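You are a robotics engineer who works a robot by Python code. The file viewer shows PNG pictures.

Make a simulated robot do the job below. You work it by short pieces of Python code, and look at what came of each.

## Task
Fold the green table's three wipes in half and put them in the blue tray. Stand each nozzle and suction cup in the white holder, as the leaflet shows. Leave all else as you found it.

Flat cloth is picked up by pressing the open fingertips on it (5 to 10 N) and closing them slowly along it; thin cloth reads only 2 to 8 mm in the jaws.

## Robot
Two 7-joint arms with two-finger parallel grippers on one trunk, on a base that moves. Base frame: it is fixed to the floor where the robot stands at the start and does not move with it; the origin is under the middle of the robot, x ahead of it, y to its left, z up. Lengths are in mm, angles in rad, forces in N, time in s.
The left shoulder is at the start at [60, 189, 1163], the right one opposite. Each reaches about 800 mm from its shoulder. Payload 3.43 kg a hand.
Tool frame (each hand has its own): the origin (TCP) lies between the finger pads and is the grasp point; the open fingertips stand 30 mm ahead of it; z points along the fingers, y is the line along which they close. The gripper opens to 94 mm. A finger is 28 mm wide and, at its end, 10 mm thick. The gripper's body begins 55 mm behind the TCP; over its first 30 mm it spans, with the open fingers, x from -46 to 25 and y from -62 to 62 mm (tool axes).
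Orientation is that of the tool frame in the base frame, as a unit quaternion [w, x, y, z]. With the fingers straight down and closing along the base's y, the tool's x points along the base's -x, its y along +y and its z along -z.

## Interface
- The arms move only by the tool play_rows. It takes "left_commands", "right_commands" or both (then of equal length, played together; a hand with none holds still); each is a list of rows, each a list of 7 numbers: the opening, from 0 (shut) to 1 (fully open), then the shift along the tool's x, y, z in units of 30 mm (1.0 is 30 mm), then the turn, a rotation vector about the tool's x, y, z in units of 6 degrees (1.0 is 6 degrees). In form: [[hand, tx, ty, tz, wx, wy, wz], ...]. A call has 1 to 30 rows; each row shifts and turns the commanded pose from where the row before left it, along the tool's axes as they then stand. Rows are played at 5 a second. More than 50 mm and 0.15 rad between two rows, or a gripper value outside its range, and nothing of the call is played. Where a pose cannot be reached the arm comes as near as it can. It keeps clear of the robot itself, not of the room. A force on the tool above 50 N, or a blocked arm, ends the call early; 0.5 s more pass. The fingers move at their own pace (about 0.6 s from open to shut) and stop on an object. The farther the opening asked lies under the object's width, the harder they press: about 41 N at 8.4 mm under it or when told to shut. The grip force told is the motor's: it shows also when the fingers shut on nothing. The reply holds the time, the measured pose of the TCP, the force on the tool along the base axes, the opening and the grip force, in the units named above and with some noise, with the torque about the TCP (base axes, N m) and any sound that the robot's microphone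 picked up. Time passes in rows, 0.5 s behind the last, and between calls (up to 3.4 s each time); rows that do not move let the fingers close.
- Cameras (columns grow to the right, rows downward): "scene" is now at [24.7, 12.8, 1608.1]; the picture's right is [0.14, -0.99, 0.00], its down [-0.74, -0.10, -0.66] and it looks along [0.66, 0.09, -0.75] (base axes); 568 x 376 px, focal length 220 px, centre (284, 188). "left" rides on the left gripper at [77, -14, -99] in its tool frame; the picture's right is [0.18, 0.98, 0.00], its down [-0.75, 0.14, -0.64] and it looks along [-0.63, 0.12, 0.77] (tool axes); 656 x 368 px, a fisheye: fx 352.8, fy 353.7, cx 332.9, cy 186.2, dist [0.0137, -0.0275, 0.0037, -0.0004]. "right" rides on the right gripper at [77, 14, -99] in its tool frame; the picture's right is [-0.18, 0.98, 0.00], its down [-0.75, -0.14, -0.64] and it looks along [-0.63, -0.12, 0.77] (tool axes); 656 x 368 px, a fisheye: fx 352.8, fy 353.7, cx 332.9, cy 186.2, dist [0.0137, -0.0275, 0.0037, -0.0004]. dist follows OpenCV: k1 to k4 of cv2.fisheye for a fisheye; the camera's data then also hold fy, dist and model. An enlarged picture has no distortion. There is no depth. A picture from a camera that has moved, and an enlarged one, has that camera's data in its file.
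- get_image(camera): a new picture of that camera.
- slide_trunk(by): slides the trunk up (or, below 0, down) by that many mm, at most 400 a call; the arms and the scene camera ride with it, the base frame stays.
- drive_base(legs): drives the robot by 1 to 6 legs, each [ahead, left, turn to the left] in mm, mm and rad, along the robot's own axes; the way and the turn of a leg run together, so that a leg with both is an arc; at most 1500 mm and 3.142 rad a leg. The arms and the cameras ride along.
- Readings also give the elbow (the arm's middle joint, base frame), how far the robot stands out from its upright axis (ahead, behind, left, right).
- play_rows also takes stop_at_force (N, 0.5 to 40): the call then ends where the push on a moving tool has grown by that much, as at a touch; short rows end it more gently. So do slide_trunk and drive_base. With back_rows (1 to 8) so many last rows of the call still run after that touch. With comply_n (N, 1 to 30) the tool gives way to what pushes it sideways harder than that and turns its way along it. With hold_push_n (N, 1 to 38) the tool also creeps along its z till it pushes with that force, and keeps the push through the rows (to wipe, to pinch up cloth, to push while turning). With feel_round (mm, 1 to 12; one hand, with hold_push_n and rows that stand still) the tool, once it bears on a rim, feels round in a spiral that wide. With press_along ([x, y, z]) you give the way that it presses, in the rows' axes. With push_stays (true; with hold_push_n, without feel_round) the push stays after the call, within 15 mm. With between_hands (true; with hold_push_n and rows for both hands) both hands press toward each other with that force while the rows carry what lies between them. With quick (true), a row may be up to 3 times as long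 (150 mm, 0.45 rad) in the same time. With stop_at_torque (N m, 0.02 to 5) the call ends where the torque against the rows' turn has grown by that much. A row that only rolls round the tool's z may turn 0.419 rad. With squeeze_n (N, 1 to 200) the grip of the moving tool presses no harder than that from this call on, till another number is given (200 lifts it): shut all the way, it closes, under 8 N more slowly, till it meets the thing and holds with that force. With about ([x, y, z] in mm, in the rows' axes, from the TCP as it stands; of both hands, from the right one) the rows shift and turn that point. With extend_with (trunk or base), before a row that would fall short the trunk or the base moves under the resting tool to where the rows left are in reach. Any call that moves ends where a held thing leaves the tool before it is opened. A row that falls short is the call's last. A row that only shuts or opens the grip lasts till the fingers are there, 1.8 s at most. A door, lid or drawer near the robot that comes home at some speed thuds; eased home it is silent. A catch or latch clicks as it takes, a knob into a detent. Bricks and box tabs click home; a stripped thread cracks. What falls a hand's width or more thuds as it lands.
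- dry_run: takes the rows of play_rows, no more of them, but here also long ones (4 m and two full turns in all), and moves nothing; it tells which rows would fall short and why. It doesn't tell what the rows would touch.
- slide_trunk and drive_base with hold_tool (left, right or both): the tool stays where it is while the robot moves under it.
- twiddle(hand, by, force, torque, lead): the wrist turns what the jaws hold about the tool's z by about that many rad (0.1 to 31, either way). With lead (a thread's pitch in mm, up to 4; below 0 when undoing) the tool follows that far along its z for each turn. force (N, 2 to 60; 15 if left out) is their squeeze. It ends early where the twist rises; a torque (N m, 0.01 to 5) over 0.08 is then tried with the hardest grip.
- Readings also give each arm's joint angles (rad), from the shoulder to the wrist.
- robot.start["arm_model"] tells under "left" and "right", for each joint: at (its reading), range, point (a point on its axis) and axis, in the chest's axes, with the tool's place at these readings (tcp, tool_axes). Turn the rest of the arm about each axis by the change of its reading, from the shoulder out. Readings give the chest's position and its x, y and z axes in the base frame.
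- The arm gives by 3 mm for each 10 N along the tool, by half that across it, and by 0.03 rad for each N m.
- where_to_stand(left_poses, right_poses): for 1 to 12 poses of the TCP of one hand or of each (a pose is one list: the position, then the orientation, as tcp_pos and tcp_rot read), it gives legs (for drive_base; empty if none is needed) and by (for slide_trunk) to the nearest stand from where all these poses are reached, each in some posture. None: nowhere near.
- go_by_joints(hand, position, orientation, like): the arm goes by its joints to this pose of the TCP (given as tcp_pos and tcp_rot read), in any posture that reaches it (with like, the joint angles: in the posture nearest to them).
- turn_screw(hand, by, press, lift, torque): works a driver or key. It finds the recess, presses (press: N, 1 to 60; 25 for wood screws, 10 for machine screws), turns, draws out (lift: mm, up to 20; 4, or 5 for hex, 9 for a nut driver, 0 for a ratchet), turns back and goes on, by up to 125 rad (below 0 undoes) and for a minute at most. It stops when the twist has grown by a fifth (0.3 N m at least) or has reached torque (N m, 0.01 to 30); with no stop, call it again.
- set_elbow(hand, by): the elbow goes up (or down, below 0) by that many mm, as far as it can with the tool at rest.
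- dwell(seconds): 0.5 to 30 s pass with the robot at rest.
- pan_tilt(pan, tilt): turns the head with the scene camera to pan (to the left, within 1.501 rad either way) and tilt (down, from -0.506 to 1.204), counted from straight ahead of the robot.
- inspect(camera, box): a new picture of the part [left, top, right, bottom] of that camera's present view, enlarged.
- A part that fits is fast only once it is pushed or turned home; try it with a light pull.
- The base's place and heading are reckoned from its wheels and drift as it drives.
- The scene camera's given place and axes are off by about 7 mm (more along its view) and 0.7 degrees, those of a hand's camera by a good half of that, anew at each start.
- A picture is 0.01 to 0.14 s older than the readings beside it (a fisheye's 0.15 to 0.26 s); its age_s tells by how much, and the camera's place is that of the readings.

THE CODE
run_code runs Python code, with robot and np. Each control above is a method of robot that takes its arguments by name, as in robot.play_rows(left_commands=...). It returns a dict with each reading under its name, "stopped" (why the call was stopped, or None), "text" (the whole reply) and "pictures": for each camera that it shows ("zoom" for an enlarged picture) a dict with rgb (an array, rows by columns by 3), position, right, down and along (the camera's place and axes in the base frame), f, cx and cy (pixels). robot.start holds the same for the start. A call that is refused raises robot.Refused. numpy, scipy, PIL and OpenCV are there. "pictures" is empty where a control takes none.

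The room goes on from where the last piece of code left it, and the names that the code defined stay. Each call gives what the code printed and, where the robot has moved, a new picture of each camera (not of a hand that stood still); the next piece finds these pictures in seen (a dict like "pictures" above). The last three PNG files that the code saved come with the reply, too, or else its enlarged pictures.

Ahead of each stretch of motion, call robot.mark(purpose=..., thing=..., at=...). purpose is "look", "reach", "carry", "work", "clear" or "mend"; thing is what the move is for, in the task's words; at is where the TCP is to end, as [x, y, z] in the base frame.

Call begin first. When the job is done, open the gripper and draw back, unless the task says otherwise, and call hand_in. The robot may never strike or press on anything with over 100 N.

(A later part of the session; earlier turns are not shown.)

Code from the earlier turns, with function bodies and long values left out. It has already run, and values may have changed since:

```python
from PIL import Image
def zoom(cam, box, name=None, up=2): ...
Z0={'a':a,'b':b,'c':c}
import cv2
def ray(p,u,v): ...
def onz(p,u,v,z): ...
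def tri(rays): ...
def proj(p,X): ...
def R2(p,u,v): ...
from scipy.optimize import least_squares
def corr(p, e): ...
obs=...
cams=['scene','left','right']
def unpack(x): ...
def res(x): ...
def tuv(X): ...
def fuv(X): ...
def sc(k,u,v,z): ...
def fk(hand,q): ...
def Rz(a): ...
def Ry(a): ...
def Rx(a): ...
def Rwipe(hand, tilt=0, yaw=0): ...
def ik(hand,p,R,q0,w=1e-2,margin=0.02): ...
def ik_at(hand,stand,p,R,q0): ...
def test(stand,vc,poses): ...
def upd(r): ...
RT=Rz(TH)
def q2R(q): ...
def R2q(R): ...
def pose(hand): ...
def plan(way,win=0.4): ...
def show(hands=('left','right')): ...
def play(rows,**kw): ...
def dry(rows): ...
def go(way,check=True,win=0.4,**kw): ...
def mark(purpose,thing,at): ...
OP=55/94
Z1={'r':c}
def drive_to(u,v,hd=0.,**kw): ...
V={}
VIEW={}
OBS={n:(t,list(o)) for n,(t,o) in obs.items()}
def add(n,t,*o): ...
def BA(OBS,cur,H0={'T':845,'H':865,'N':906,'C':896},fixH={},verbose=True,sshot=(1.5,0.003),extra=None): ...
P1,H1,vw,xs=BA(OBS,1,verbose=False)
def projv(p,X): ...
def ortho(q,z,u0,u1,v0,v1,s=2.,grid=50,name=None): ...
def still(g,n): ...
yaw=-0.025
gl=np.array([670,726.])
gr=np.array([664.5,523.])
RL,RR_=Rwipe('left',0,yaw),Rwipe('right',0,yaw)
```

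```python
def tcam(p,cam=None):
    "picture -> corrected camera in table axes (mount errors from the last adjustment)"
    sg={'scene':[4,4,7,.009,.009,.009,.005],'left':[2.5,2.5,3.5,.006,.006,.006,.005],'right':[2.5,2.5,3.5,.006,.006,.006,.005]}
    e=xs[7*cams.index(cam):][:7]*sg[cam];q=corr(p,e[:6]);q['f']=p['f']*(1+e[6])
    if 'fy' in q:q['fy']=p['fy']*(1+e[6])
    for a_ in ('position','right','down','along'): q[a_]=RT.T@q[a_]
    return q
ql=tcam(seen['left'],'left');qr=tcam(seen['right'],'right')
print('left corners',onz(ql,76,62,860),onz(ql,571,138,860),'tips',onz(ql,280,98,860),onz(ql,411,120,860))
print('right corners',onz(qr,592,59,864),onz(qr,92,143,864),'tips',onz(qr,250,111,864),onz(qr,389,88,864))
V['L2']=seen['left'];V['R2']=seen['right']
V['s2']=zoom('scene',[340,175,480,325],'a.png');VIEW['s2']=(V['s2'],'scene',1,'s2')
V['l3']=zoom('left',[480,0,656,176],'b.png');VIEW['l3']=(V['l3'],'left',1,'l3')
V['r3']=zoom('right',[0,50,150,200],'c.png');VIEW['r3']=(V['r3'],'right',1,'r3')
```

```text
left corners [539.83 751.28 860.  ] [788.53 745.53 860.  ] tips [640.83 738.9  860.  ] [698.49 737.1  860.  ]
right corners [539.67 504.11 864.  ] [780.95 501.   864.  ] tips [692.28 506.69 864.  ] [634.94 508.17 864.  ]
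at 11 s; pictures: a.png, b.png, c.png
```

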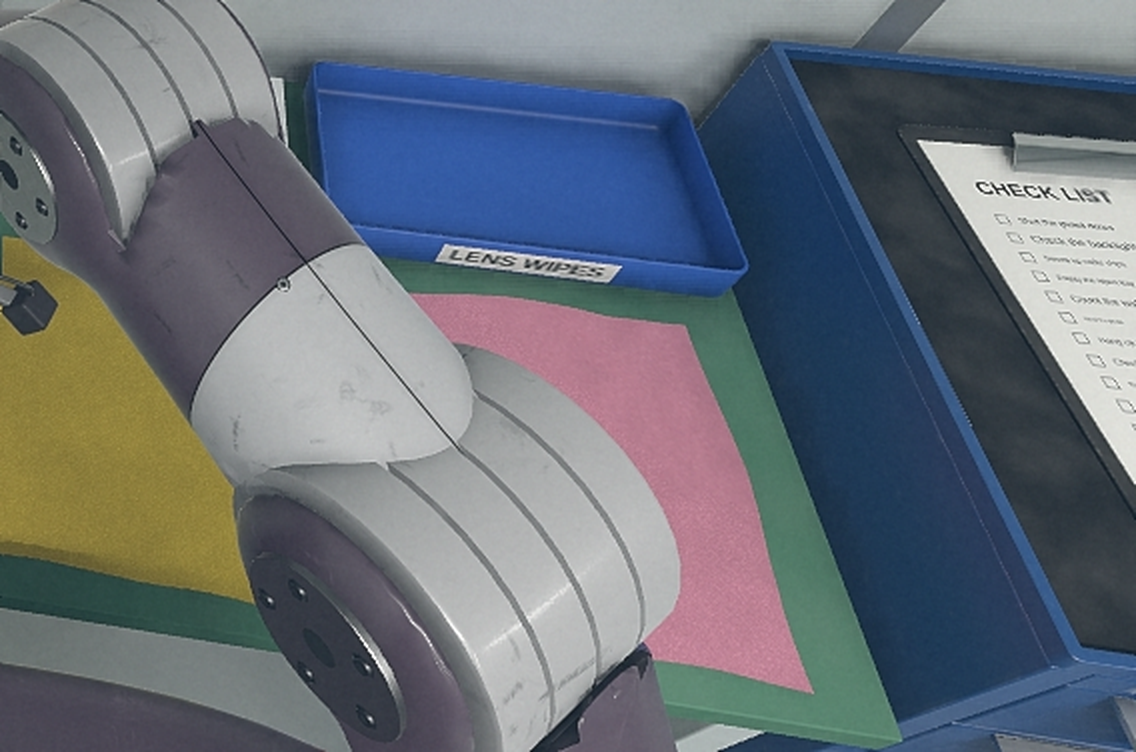

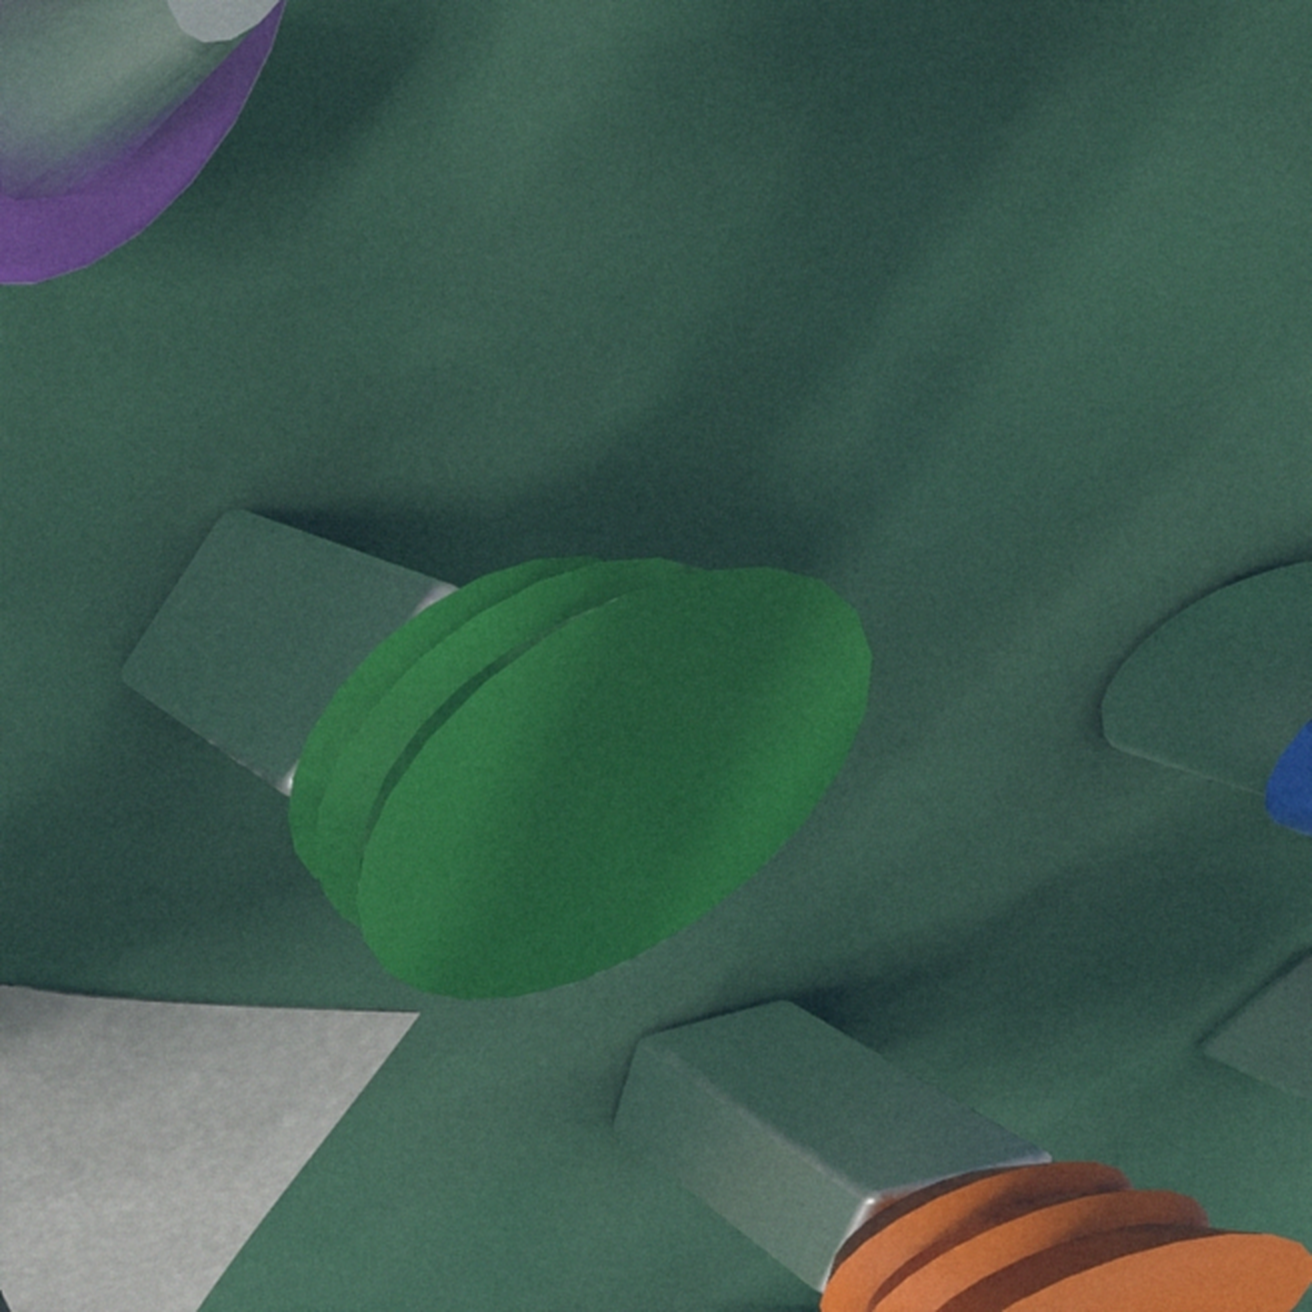

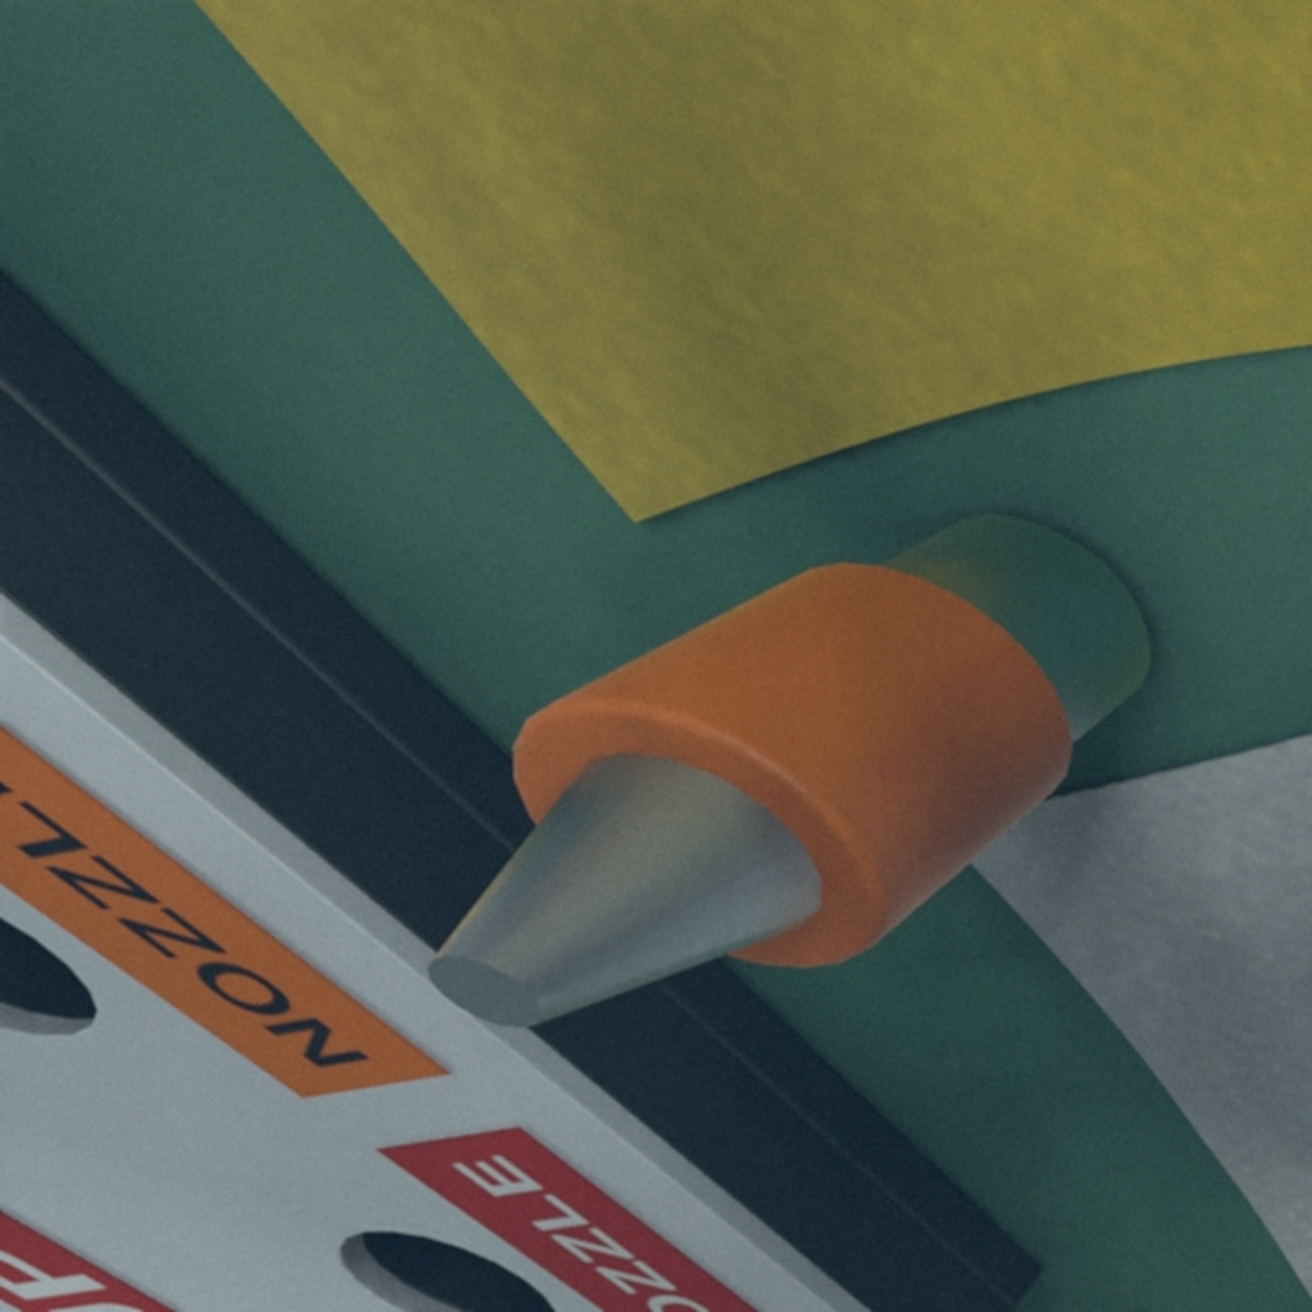

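```python
mark('work','white wipe',[670,726,890])
rows=[[float(g),0,0,0,0,0,0] for g in np.linspace(OP,0,11)[1:]]+still(0,2)
r=play({'left':rows,'right':rows},hold_push_n=7)
show()
q=vw('s2')
for z in (900,905,910): print('tray rim',z,[onz(q,u/2,v/2,z).round() for u,v in [(312,62),(680,99),(749,271)]],[onz(vw('b'),u/2,v/2,z).round() for u,v in [(880,510),(1003,290)]],[onz(vw('zl'),u/2,v/2,z).round() for u,v in [(3,740),(630,877),(630,995),(110,895)]])
print('tray bottom',[onz(q,u/2,v/2,861).round() for u,v in [(728,296),(400,258),(320,92),(660,129)]])
print('pink',[onz(q,u/2,v/2,861).round() for u,v in [(686,325),(814,693)]],'tabNR',onz(q,451,370,860))
for z in (900,950,1000): print('cab',[onz(q,u/2,v/2,z).round() for u,v in [(771,42),(1075,660)]], onz(vw('e'),862/2,296/2,z).round())
```

```text
left joints allow a turn about the tool's z of: [1.047, -4.887] | right joints allow a turn about the tool's z of: [3.84, -2.094]
left uvz [669.3 724.9 890. ] z-axis [-0.003, 0.005, -1.0] F [-2.8  1.2  8.6] w 1.8 gf 41.1 elbow [ 571.  693. 1348.] q [ 0.3   0.56  0.48  1.84 -0.02  0.26 -1.87]
right uvz [664.1 522.6 895. ] z-axis [0.005, 0.004, -1.0] F [ 0.5 -0.6  6.5] w 7.9 gf 34.3 elbow [ 540.  416. 1320.] q [-0.71  0.72  0.4   1.52  0.    0.5  -0.84]
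base uv [283.9 437.9] hd -0.009 chest z 1163.1 out [440.0, 260.0, 400.0, 280.0] t 16.0
tray rim 900 [array([978., 211., 900.]), array([975., -94., 900.]), array([806., -91., 900.])] [array([814., 213., 900.]), array([977., 208., 900.])] [array([810., -87., 900.]), array([807., 217., 900.]), array([974., 213., 900.]), array([971., -88., 900.])]
tray rim 905 [array([974., 213., 905.]), array([970., -90., 905.]), array([802., -87., 905.])] [array([808., 212., 905.]), array([970., 207., 905.])] [array([800., -79., 905.]), array([798., 219., 905.]), array([962., 216., 905.]), array([959., -80., 905.])]
tray rim 910 [array([969., 215., 910.]), array([966., -86., 910.]), array([798., -84., 910.])] [array([803., 211., 910.]), array([963., 206., 910.])] [array([791., -72., 910.]), array([789., 222., 910.]), array([950., 219., 910.]), array([947., -73., 910.])]
tray bottom [array([808., -97., 861.]), array([810., 149., 861.]), array([979., 195., 861.]), array([974., -95., 861.])]
pink [array([777., -57., 861.]), array([528., -54., 861.])] tabNR [508.42 -96.22 860.  ]
cab [array([1055., -195.,  900.]), array([ 554., -185.,  900.])] [498. -39. 900.]
cab [array([1002., -149.,  950.]), array([ 536., -141.,  950.])] [464. -35. 950.]
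cab [array([ 949., -104., 1000.]), array([ 518.,  -96., 1000.])] [ 431.  -30. 1000.]
at 16 s; pictures: scene, right, left
```

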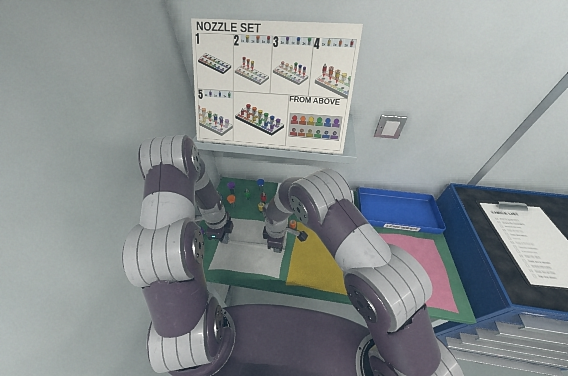

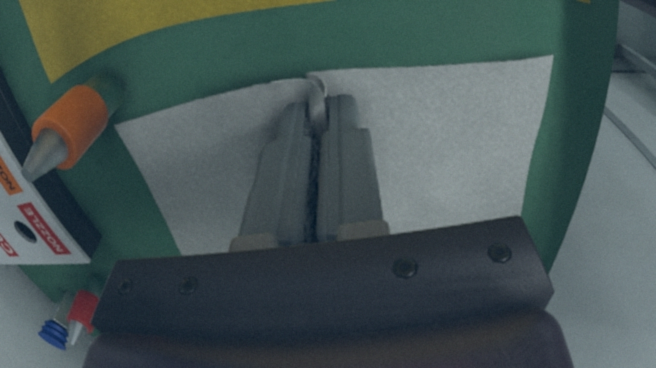

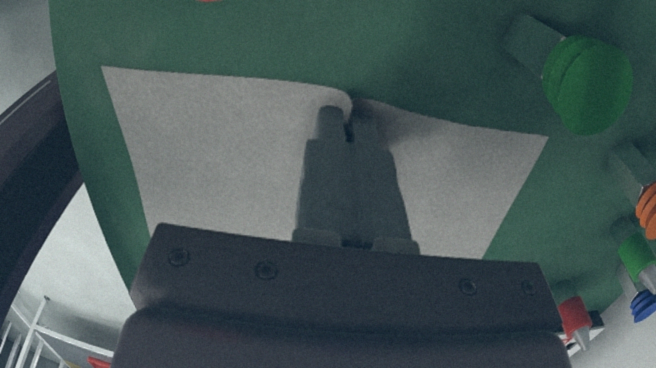

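```python
a=zoom('left',[300,70,400,170],'a.png',1)
b=zoom('right',[270,50,370,150],'b.png',1)
c=zoom('scene',[195,200,310,290],'c.png')
ql=tcam(seen['left'],'left');qr=tcam(seen['right'],'right')
print('left corners',onz(ql,102,66,860),onz(ql,548,136,860))
print('right corners',onz(qr,553,55,864),onz(qr,115,124,864))
```

```text
left corners [555.38 749.13 860.  ] [772.35 743.74 860.  ]
right corners [562.43 502.14 864.  ] [760.43 496.14 864.  ]
at 16 s; pictures: a.png, b.png, c.png
```

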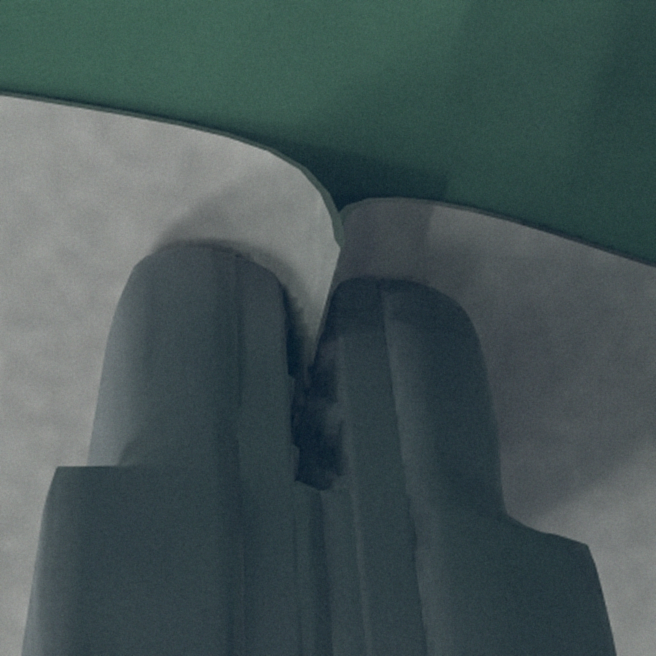

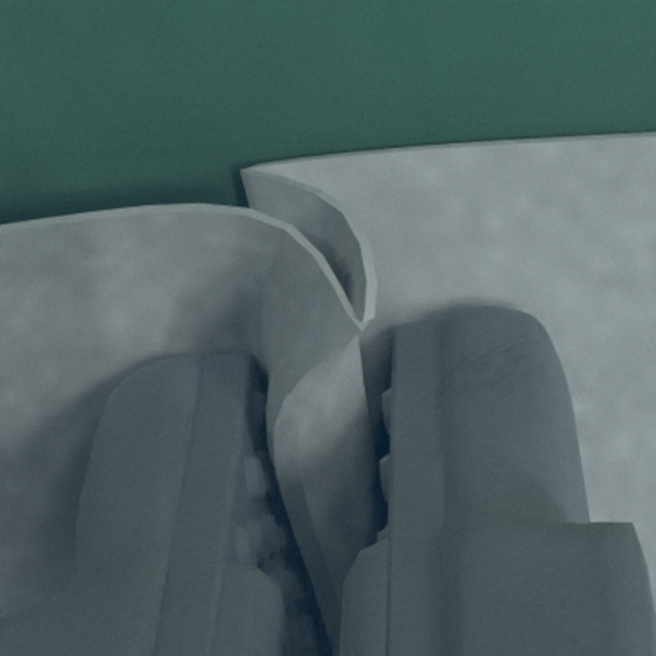

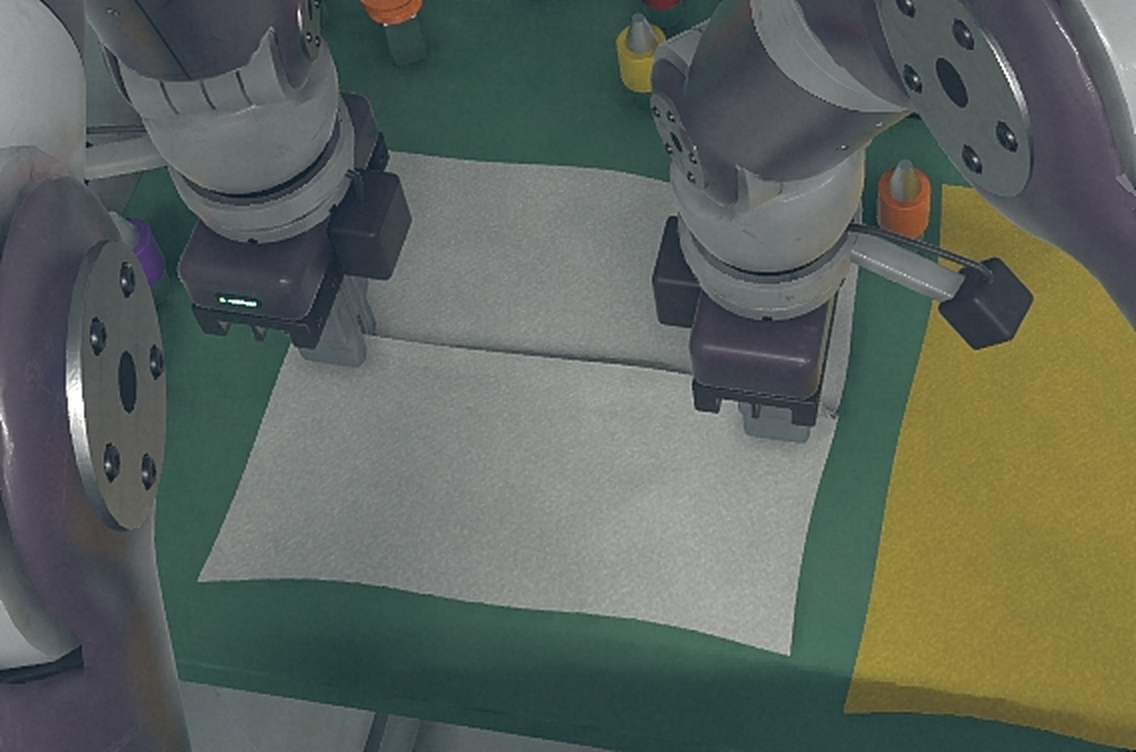

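```python
mark('work','white wipe',[670,725,1050])
r=go({'left':[([669.5,725,915],RL,0,50),([669.5,725,1050],RL,0,100)],'right':[([664,523,919],RR_,0,50),([664,523,1054],RR_,0,100)]})
show()
a=zoom('left',[230,20,470,260],'a.png',1)
b=zoom('right',[200,10,440,250],'b.png',1)
c=zoom('scene',[185,170,325,290],'c.png')
```

```text
left joints allow a turn about the tool's z of: [1.047, -4.887] | right joints allow a turn about the tool's z of: [3.84, -2.094]
left uvz [ 669.1  725.8 1047.7] z-axis [0.005, -0.004, -1.0] F [ 0.7 -0.3  0.1] w 1.8 gf 40.8 elbow [ 476.  665. 1441.] q [ 0.31  0.21  0.3   1.95  0.01  0.68 -1.91]
right uvz [ 664.4  522.8 1051. ] z-axis [-0.004, -0.002, -1.0] F [ 0.2  0.6 -0.2] w 2.2 gf 10.9 elbow [ 490.  374. 1406.] q [-0.72  0.44  0.26  1.58  0.    0.87 -0.84]
base uv [283.9 437.9] hd -0.009 chest z 1163.1 out [440.0, 260.0, 400.0, 280.0] t 18.8
at 20 s; pictures: scene, right, left, a.png, b.png, c.png
```

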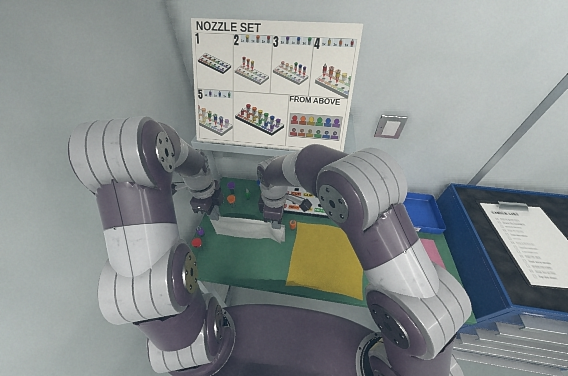

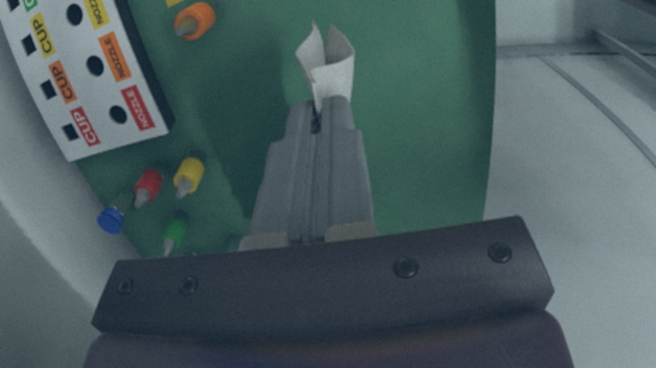

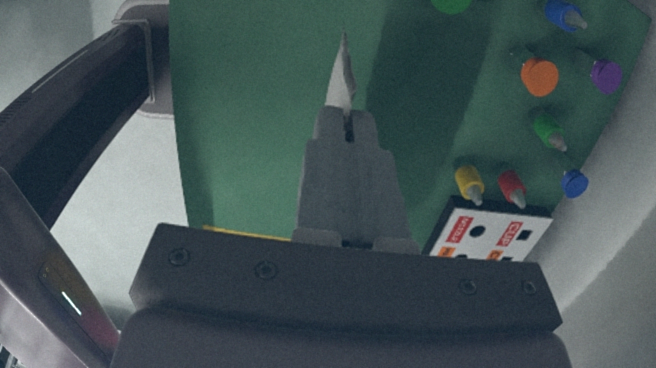

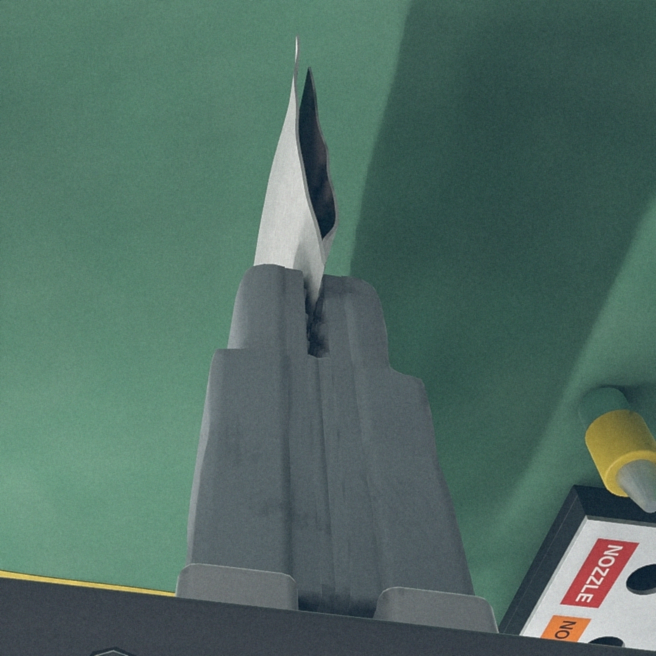

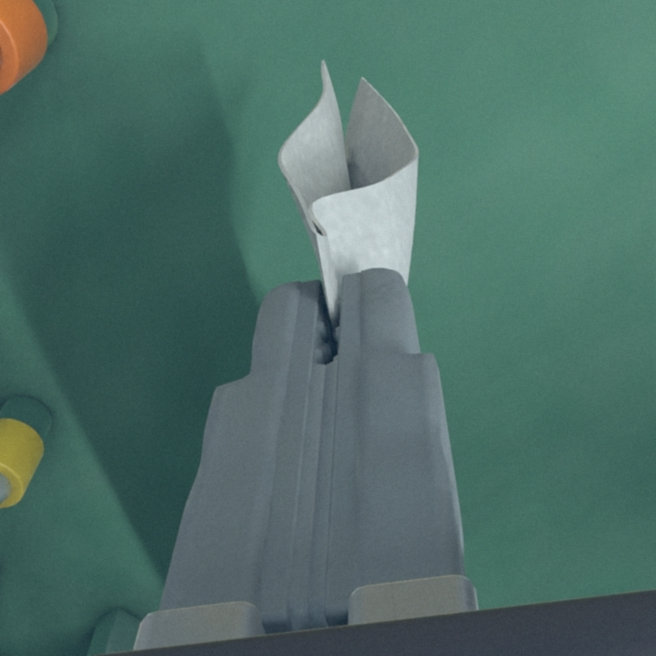

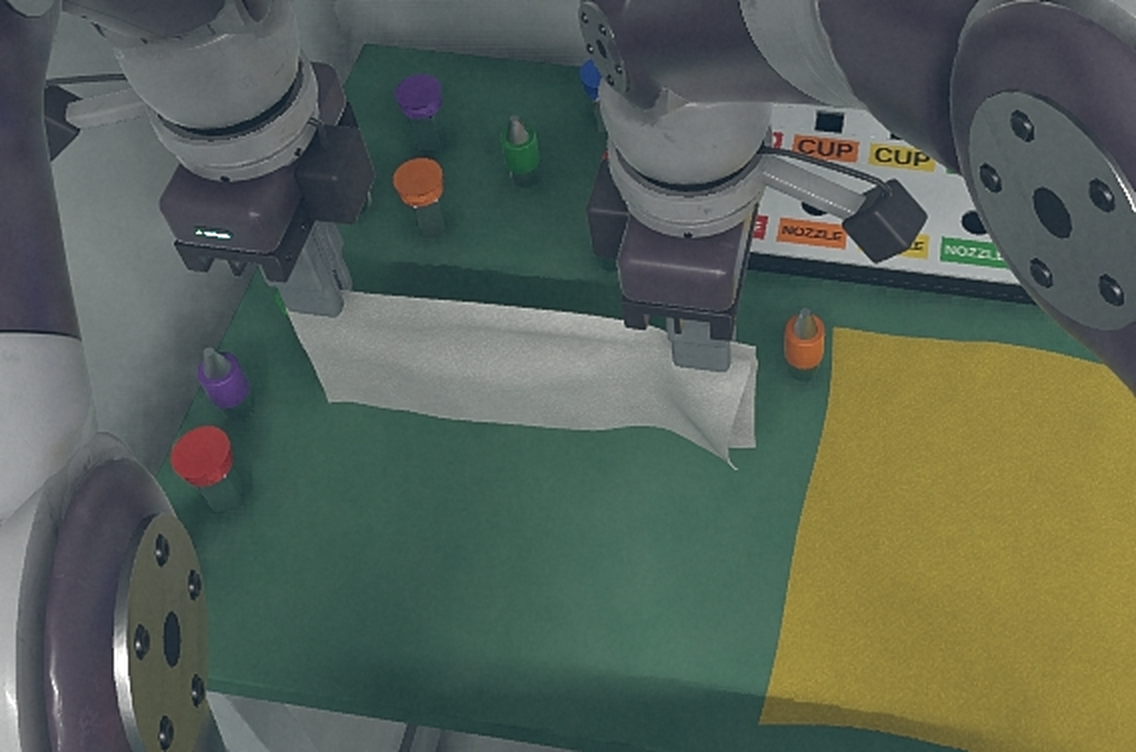

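```python
mark('carry','white wipe',[852,162,900])
r=drive_to(295,212)
show()
V['s3']=zoom('scene',[280,165,420,290],'a.png');VIEW['s3']=(V['s3'],'scene',2,'s3')
```

```text
left uvz [ 677.3  509.1 1046.6] z-axis [0.005, -0.006, -1.0] F [ 0.8 -0.5  0. ] w 1.8 gf 40.5 elbow [ 487.  445. 1440.] q [ 0.31  0.21  0.3   1.95  0.01  0.68 -1.91]
right uvz [ 674.5  306.2 1050.8] z-axis [-0.004, -0.005, -1.0] F [ 0.3  0.6 -0.1] w 2.2 gf 11.3 elbow [ 503.  153. 1406.] q [-0.72  0.44  0.26  1.58  0.    0.87 -0.84]
base uv [291.8 211.1] hd 0.002 chest z 1162.8 out [440.0, 260.0, 400.0, 280.0] t 21.4
at 21 s; pictures: scene, right, left, a.png
```

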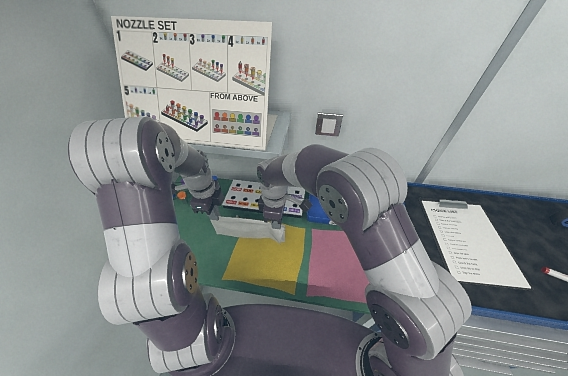

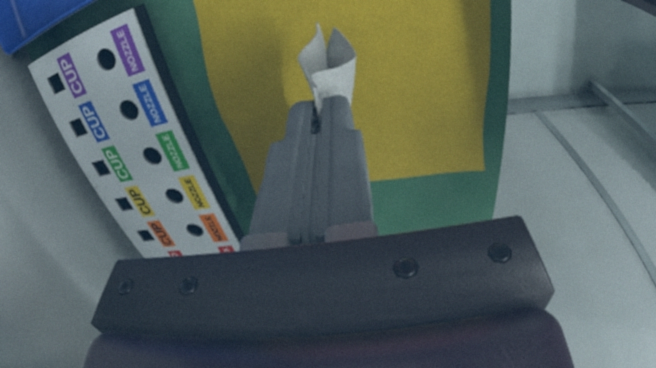

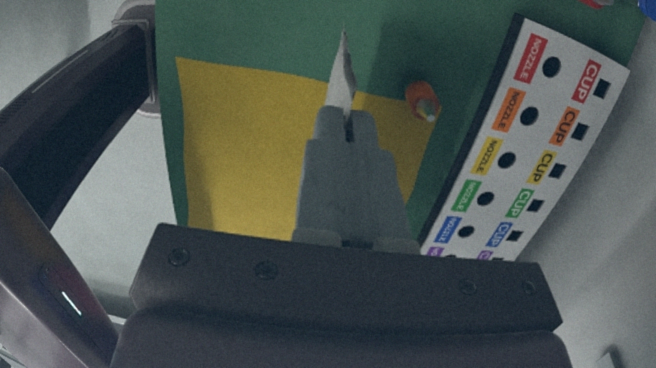

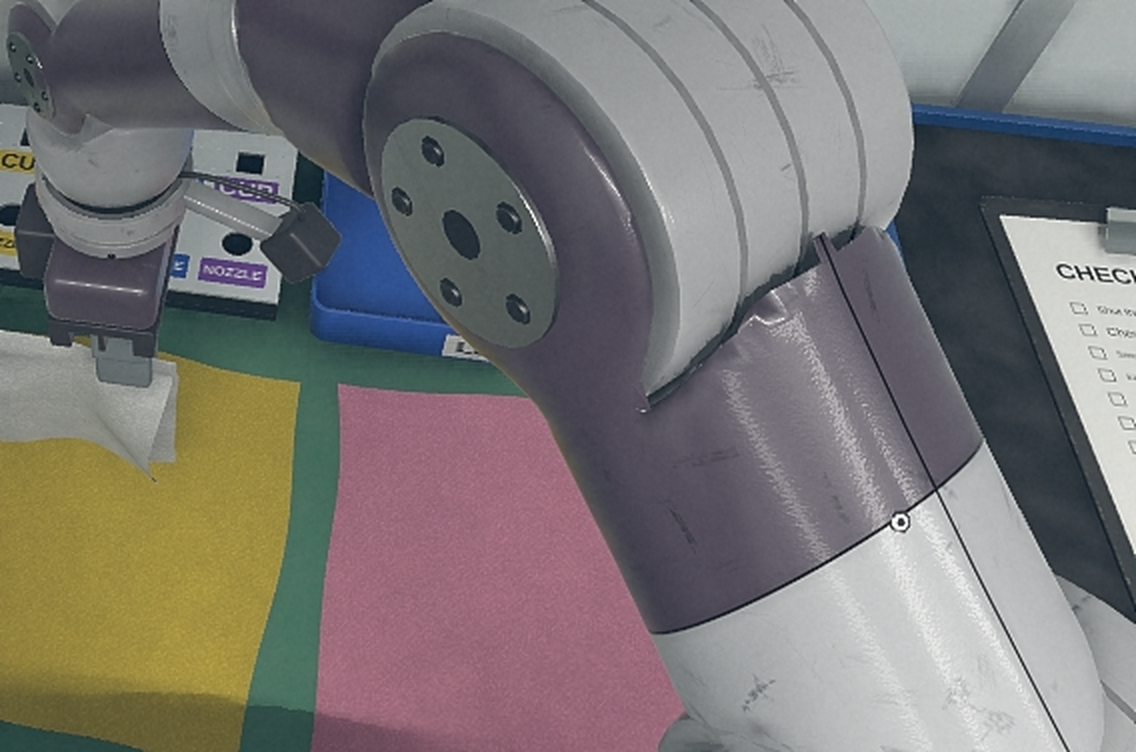

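```python
ql=tcam(seen['left'],'left');qr=tcam(seen['right'],'right');qs=tcam(V['s3'],'scene')
print('L',onz(ql,551,67,882)-P1['hn0'],onz(ql,506,160,882)-P1['hn2'],onz(ql,176,57,861)-P1['yelNL'])
print('R',onz(qr,107,59,882)-P1['hn5'],onz(qr,152,155,882)-P1['hn3'],onz(qr,484,170,861)-P1['yelNL'])
print('S',onz(qs,237/2,243/2,882)-P1['hn5'],onz(qs,300/2,382/2,861)-P1['yelFR'],onz(qs,339/2,384/2,861)-P1['pinkFL'],'tray NL',onz(qs,311/2,302/2,902))
print('shelf',tri([ray(vw('d'),886/2,232/2),ray(tcam(seen['scene'],'scene'),279,153)]))
def tipw(u,vc,z,tilt,g,vel,half=101.5,yaw=0.,dz=(0,4)):
    w={}
    for h,s,d in (('left',1,dz[0]),('right',-1,dz[1])):
        R=Rwipe(h,np.radians(tilt),yaw);p=np.array([u,vc,z+d])+Rz(yaw)@[0,s*half,0]-30*R[:,2]
        w[h]=(p,R,g,vel)
    return w
def both(ws): return {h:[w[h] for w in ws] for h in ('left','right')}
way=both([tipw(700,120,1025,3,0,170),tipw(780,61,1030,12,0,170),tipw(925,61,1025,25,0,120),tipw(950,61,990,25,0,70)])
rows,ps=plan(way);print(len(rows['left']),dry(rows))
way2=both([tipw(700,120,1025,3,0,170),tipw(780,61,1030,12,0,170),tipw(925,61,1025,25,0,120),tipw(950,61,990,25,0,70),tipw(852,61,871,15,0,70)])
rows,ps=plan(way2);print(len(rows['left']),dry(rows))
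```

```text
L [-6.14 -4.59 -0.11] [-6.25 -3.55 -0.11] [-3.4  -6.17  0.72]
R [-3.17 -2.22 -0.11] [-3.81 -3.04 -0.11] [-2.74 -5.09  0.72]
S [-1.67 -3.49 -0.11] [-1.62 -3.61  0.72] [-4.08 -5.25  0.72] tray NL [811.6  211.78 902.  ]
shelf (array([ 771.71,  311.88, 1232.39]), [1.0, 1.0])
23 every row is in reach
33 every row is in reach
at 22 s; pictures: scene
```

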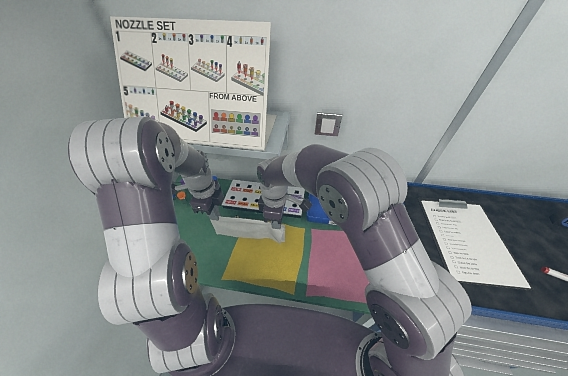

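```python
VC=57
mark('carry','white wipe',[860,VC+101,900])
way=both([tipw(700,115,1025,3,0,190),tipw(780,VC,1030,12,0,170),tipw(920,VC,1027,25,0,120),tipw(944,VC,990,25,0,60)])
r=go(way);show()
a=zoom('left',[200,0,480,280],'a.png',1)
b=zoom('right',[180,0,460,280],'b.png',1)
c=zoom('scene',[290,160,410,250],'c.png')
```

```text
left joints allow a turn about the tool's z of: [2.094, -3.84] | right joints allow a turn about the tool's z of: [4.712, -1.047]
left uvz [ 930.8  156.2 1017.4] z-axis [0.423, 0.005, -0.906] F [ 0.8  0.1 -0.1] w 1.8 gf 41.0 elbow [ 611.  272. 1295.] q [-0.47  0.99  0.08  0.96 -0.29  0.73 -0.92]
right uvz [ 932.   -46.3 1020.3] z-axis [0.422, 0.003, -0.907] F [0.2 0.1 0.2] w 2.2 gf 10.5 elbow [ 607.  -12. 1342.] q [ 0.14  0.72  0.25  1.24  0.13  0.5  -1.81]
base uv [291.8 211.1] hd 0.002 chest z 1163.0 out [660.0, 260.0, 280.0, 370.0] t 27.6
at 28 s; pictures: scene, right, left, a.png, b.png, c.png
```

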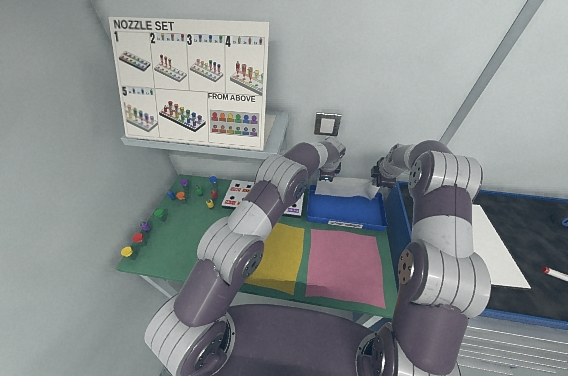

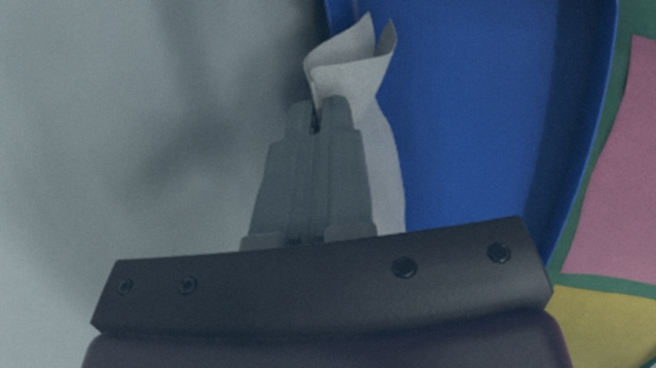

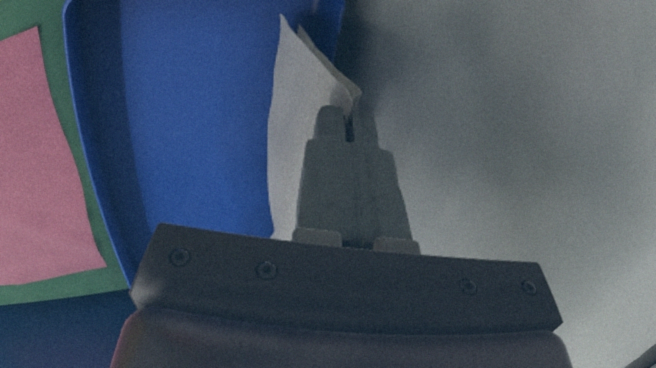

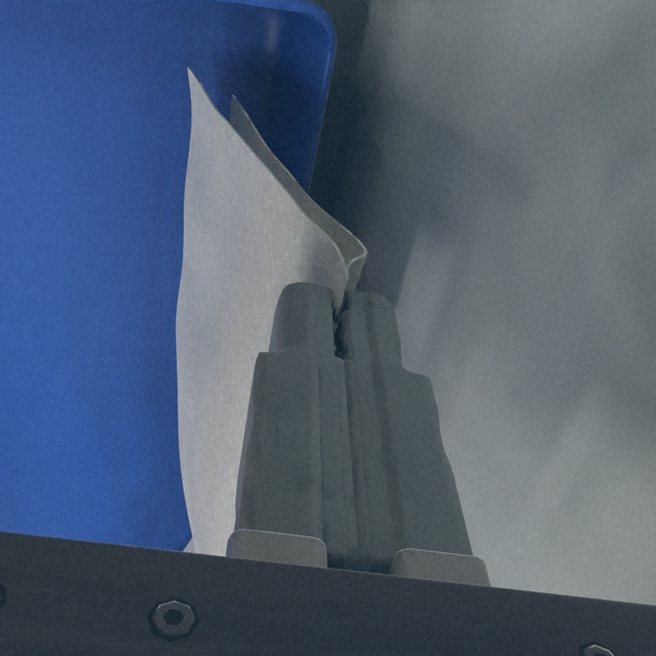

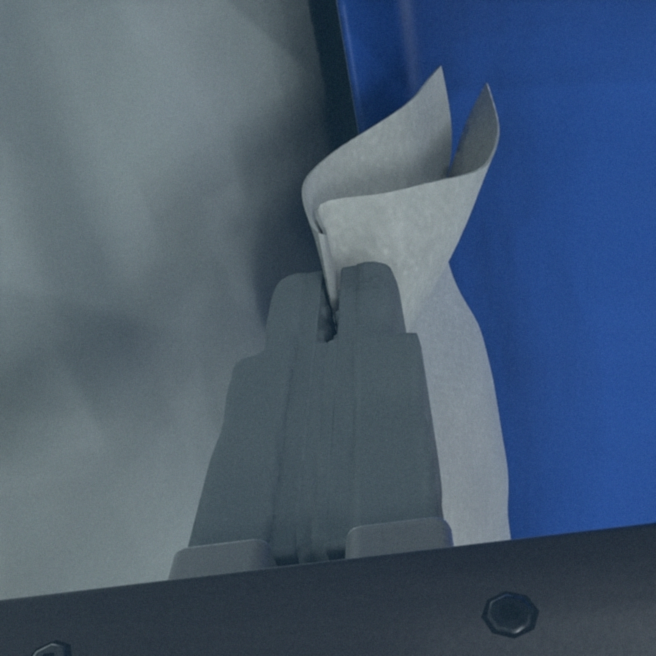

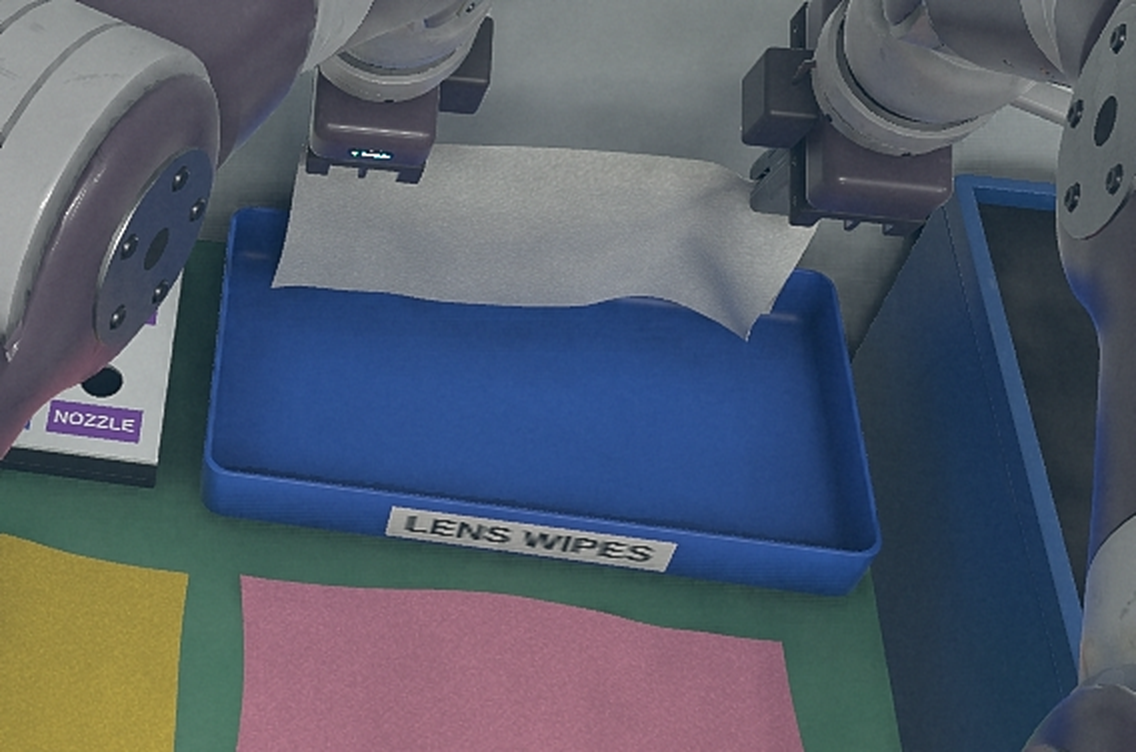

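```python
qa,qb,qc=tcam(a,'left'),tcam(b,'right'),tcam(c,'scene')
print('left corner',tri([ray(qa,188,67),ray(qc,136,143)]),'right corner',tri([ray(qb,488,83),ray(qc,373.5,170)]))
print('rim',[onz(qc,u/2,v/2,902).round() for u,v in [(230,208),(835,271),(881,556),(203,470)]])
print('cab',[onz(qc,957/2,176/2,z).round() for z in (940,950,960)])
V['s4']=zoom('scene',[110,195,205,263],'a.png');VIEW['s4']=(V['s4'],'scene',2,'s4')
V['s5']=zoom('scene',[155,165,250,228],'b.png');VIEW['s5']=(V['s5'],'scene',2,'s4')
V['s6']=zoom('scene',[255,210,400,320],'c.png');VIEW['s6']=(V['s6'],'scene',2,'s4')
```

```text
left corner (array([945.47, 183.15, 877.92]), [0.6, 0.6]) right corner (array([950.11, -61.11, 870.37]), [1.6, 1.6])
rim [array([976., 210., 902.]), array([ 974., -100.,  902.]), array([802., -94., 902.]), array([807., 211., 902.])]
cab [array([1012., -153.,  940.]), array([1002., -147.,  950.]), array([ 991., -142.,  960.])]
at 28 s; pictures: a.png, b.png, c.png
```

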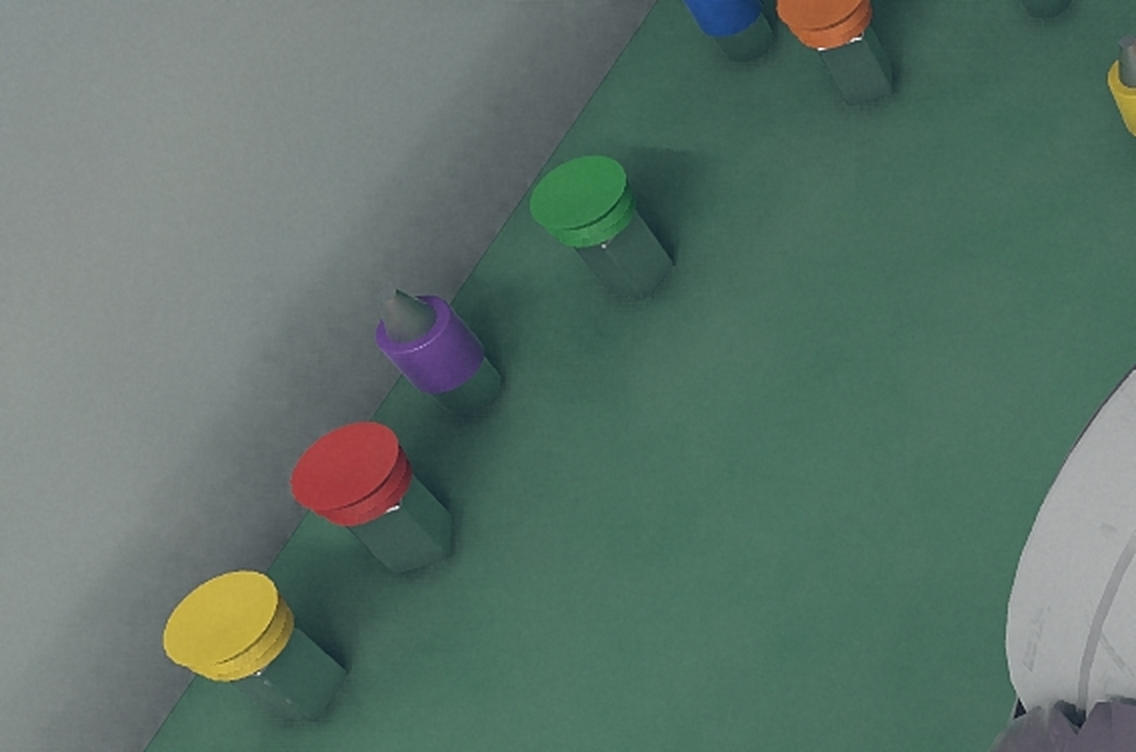

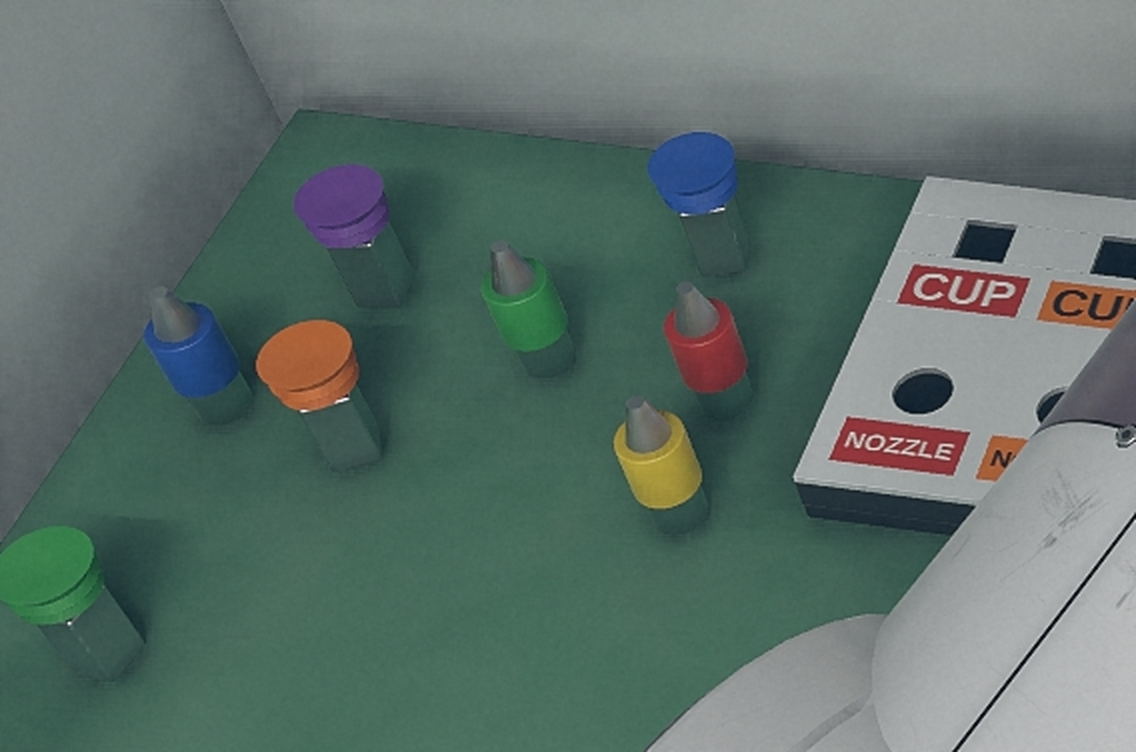

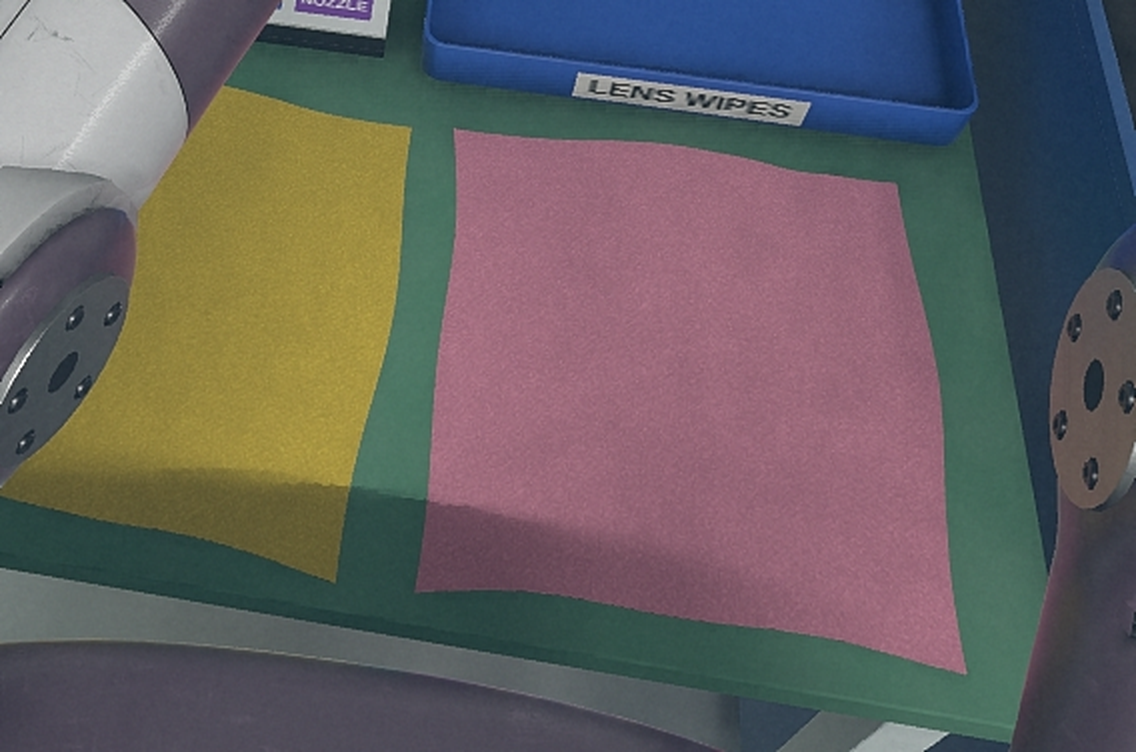

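```python
mark('carry','white wipe',[842,VC+101,902])
way=both([tipw(940,VC,974,25,0,50),tipw(914,VC,960,24,0,60),tipw(880,VC,933,20,0,70),tipw(856,VC,895,15,0,70),tipw(848,VC,873,12,0,50)])
r=go(way);show()
a=zoom('left',[260,0,600,300],'a.png',1)
b=zoom('right',[60,0,400,300],'b.png',1)
c=zoom('scene',[290,165,410,250],'c.png')
```

```text
left joints allow a turn about the tool's z of: [2.094, -3.84] | right joints allow a turn about the tool's z of: [4.712, -1.222]
left uvz [842.1 158.1 902. ] z-axis [0.21, -0.002, -0.978] F [0.5 0.1 0.7] w 1.8 gf 41.2 elbow [ 609.  262. 1275.] q [-0.5   0.98  0.24  1.16 -0.18  0.58 -0.93]
right uvz [842.2 -44.3 906.8] z-axis [0.21, 0.0, -0.978] F [ 0.5 -0.1  0.3] w 2.2 gf 10.0 elbow [ 618.  -17. 1313.] q [ 0.15  0.75  0.4   1.39  0.08  0.39 -1.8 ]
base uv [291.8 211.1] hd 0.002 chest z 1163.0 out [580.0, 260.0, 280.0, 360.0] t 31.4
at 31 s; pictures: scene, right, left, a.png, b.png, c.png
```

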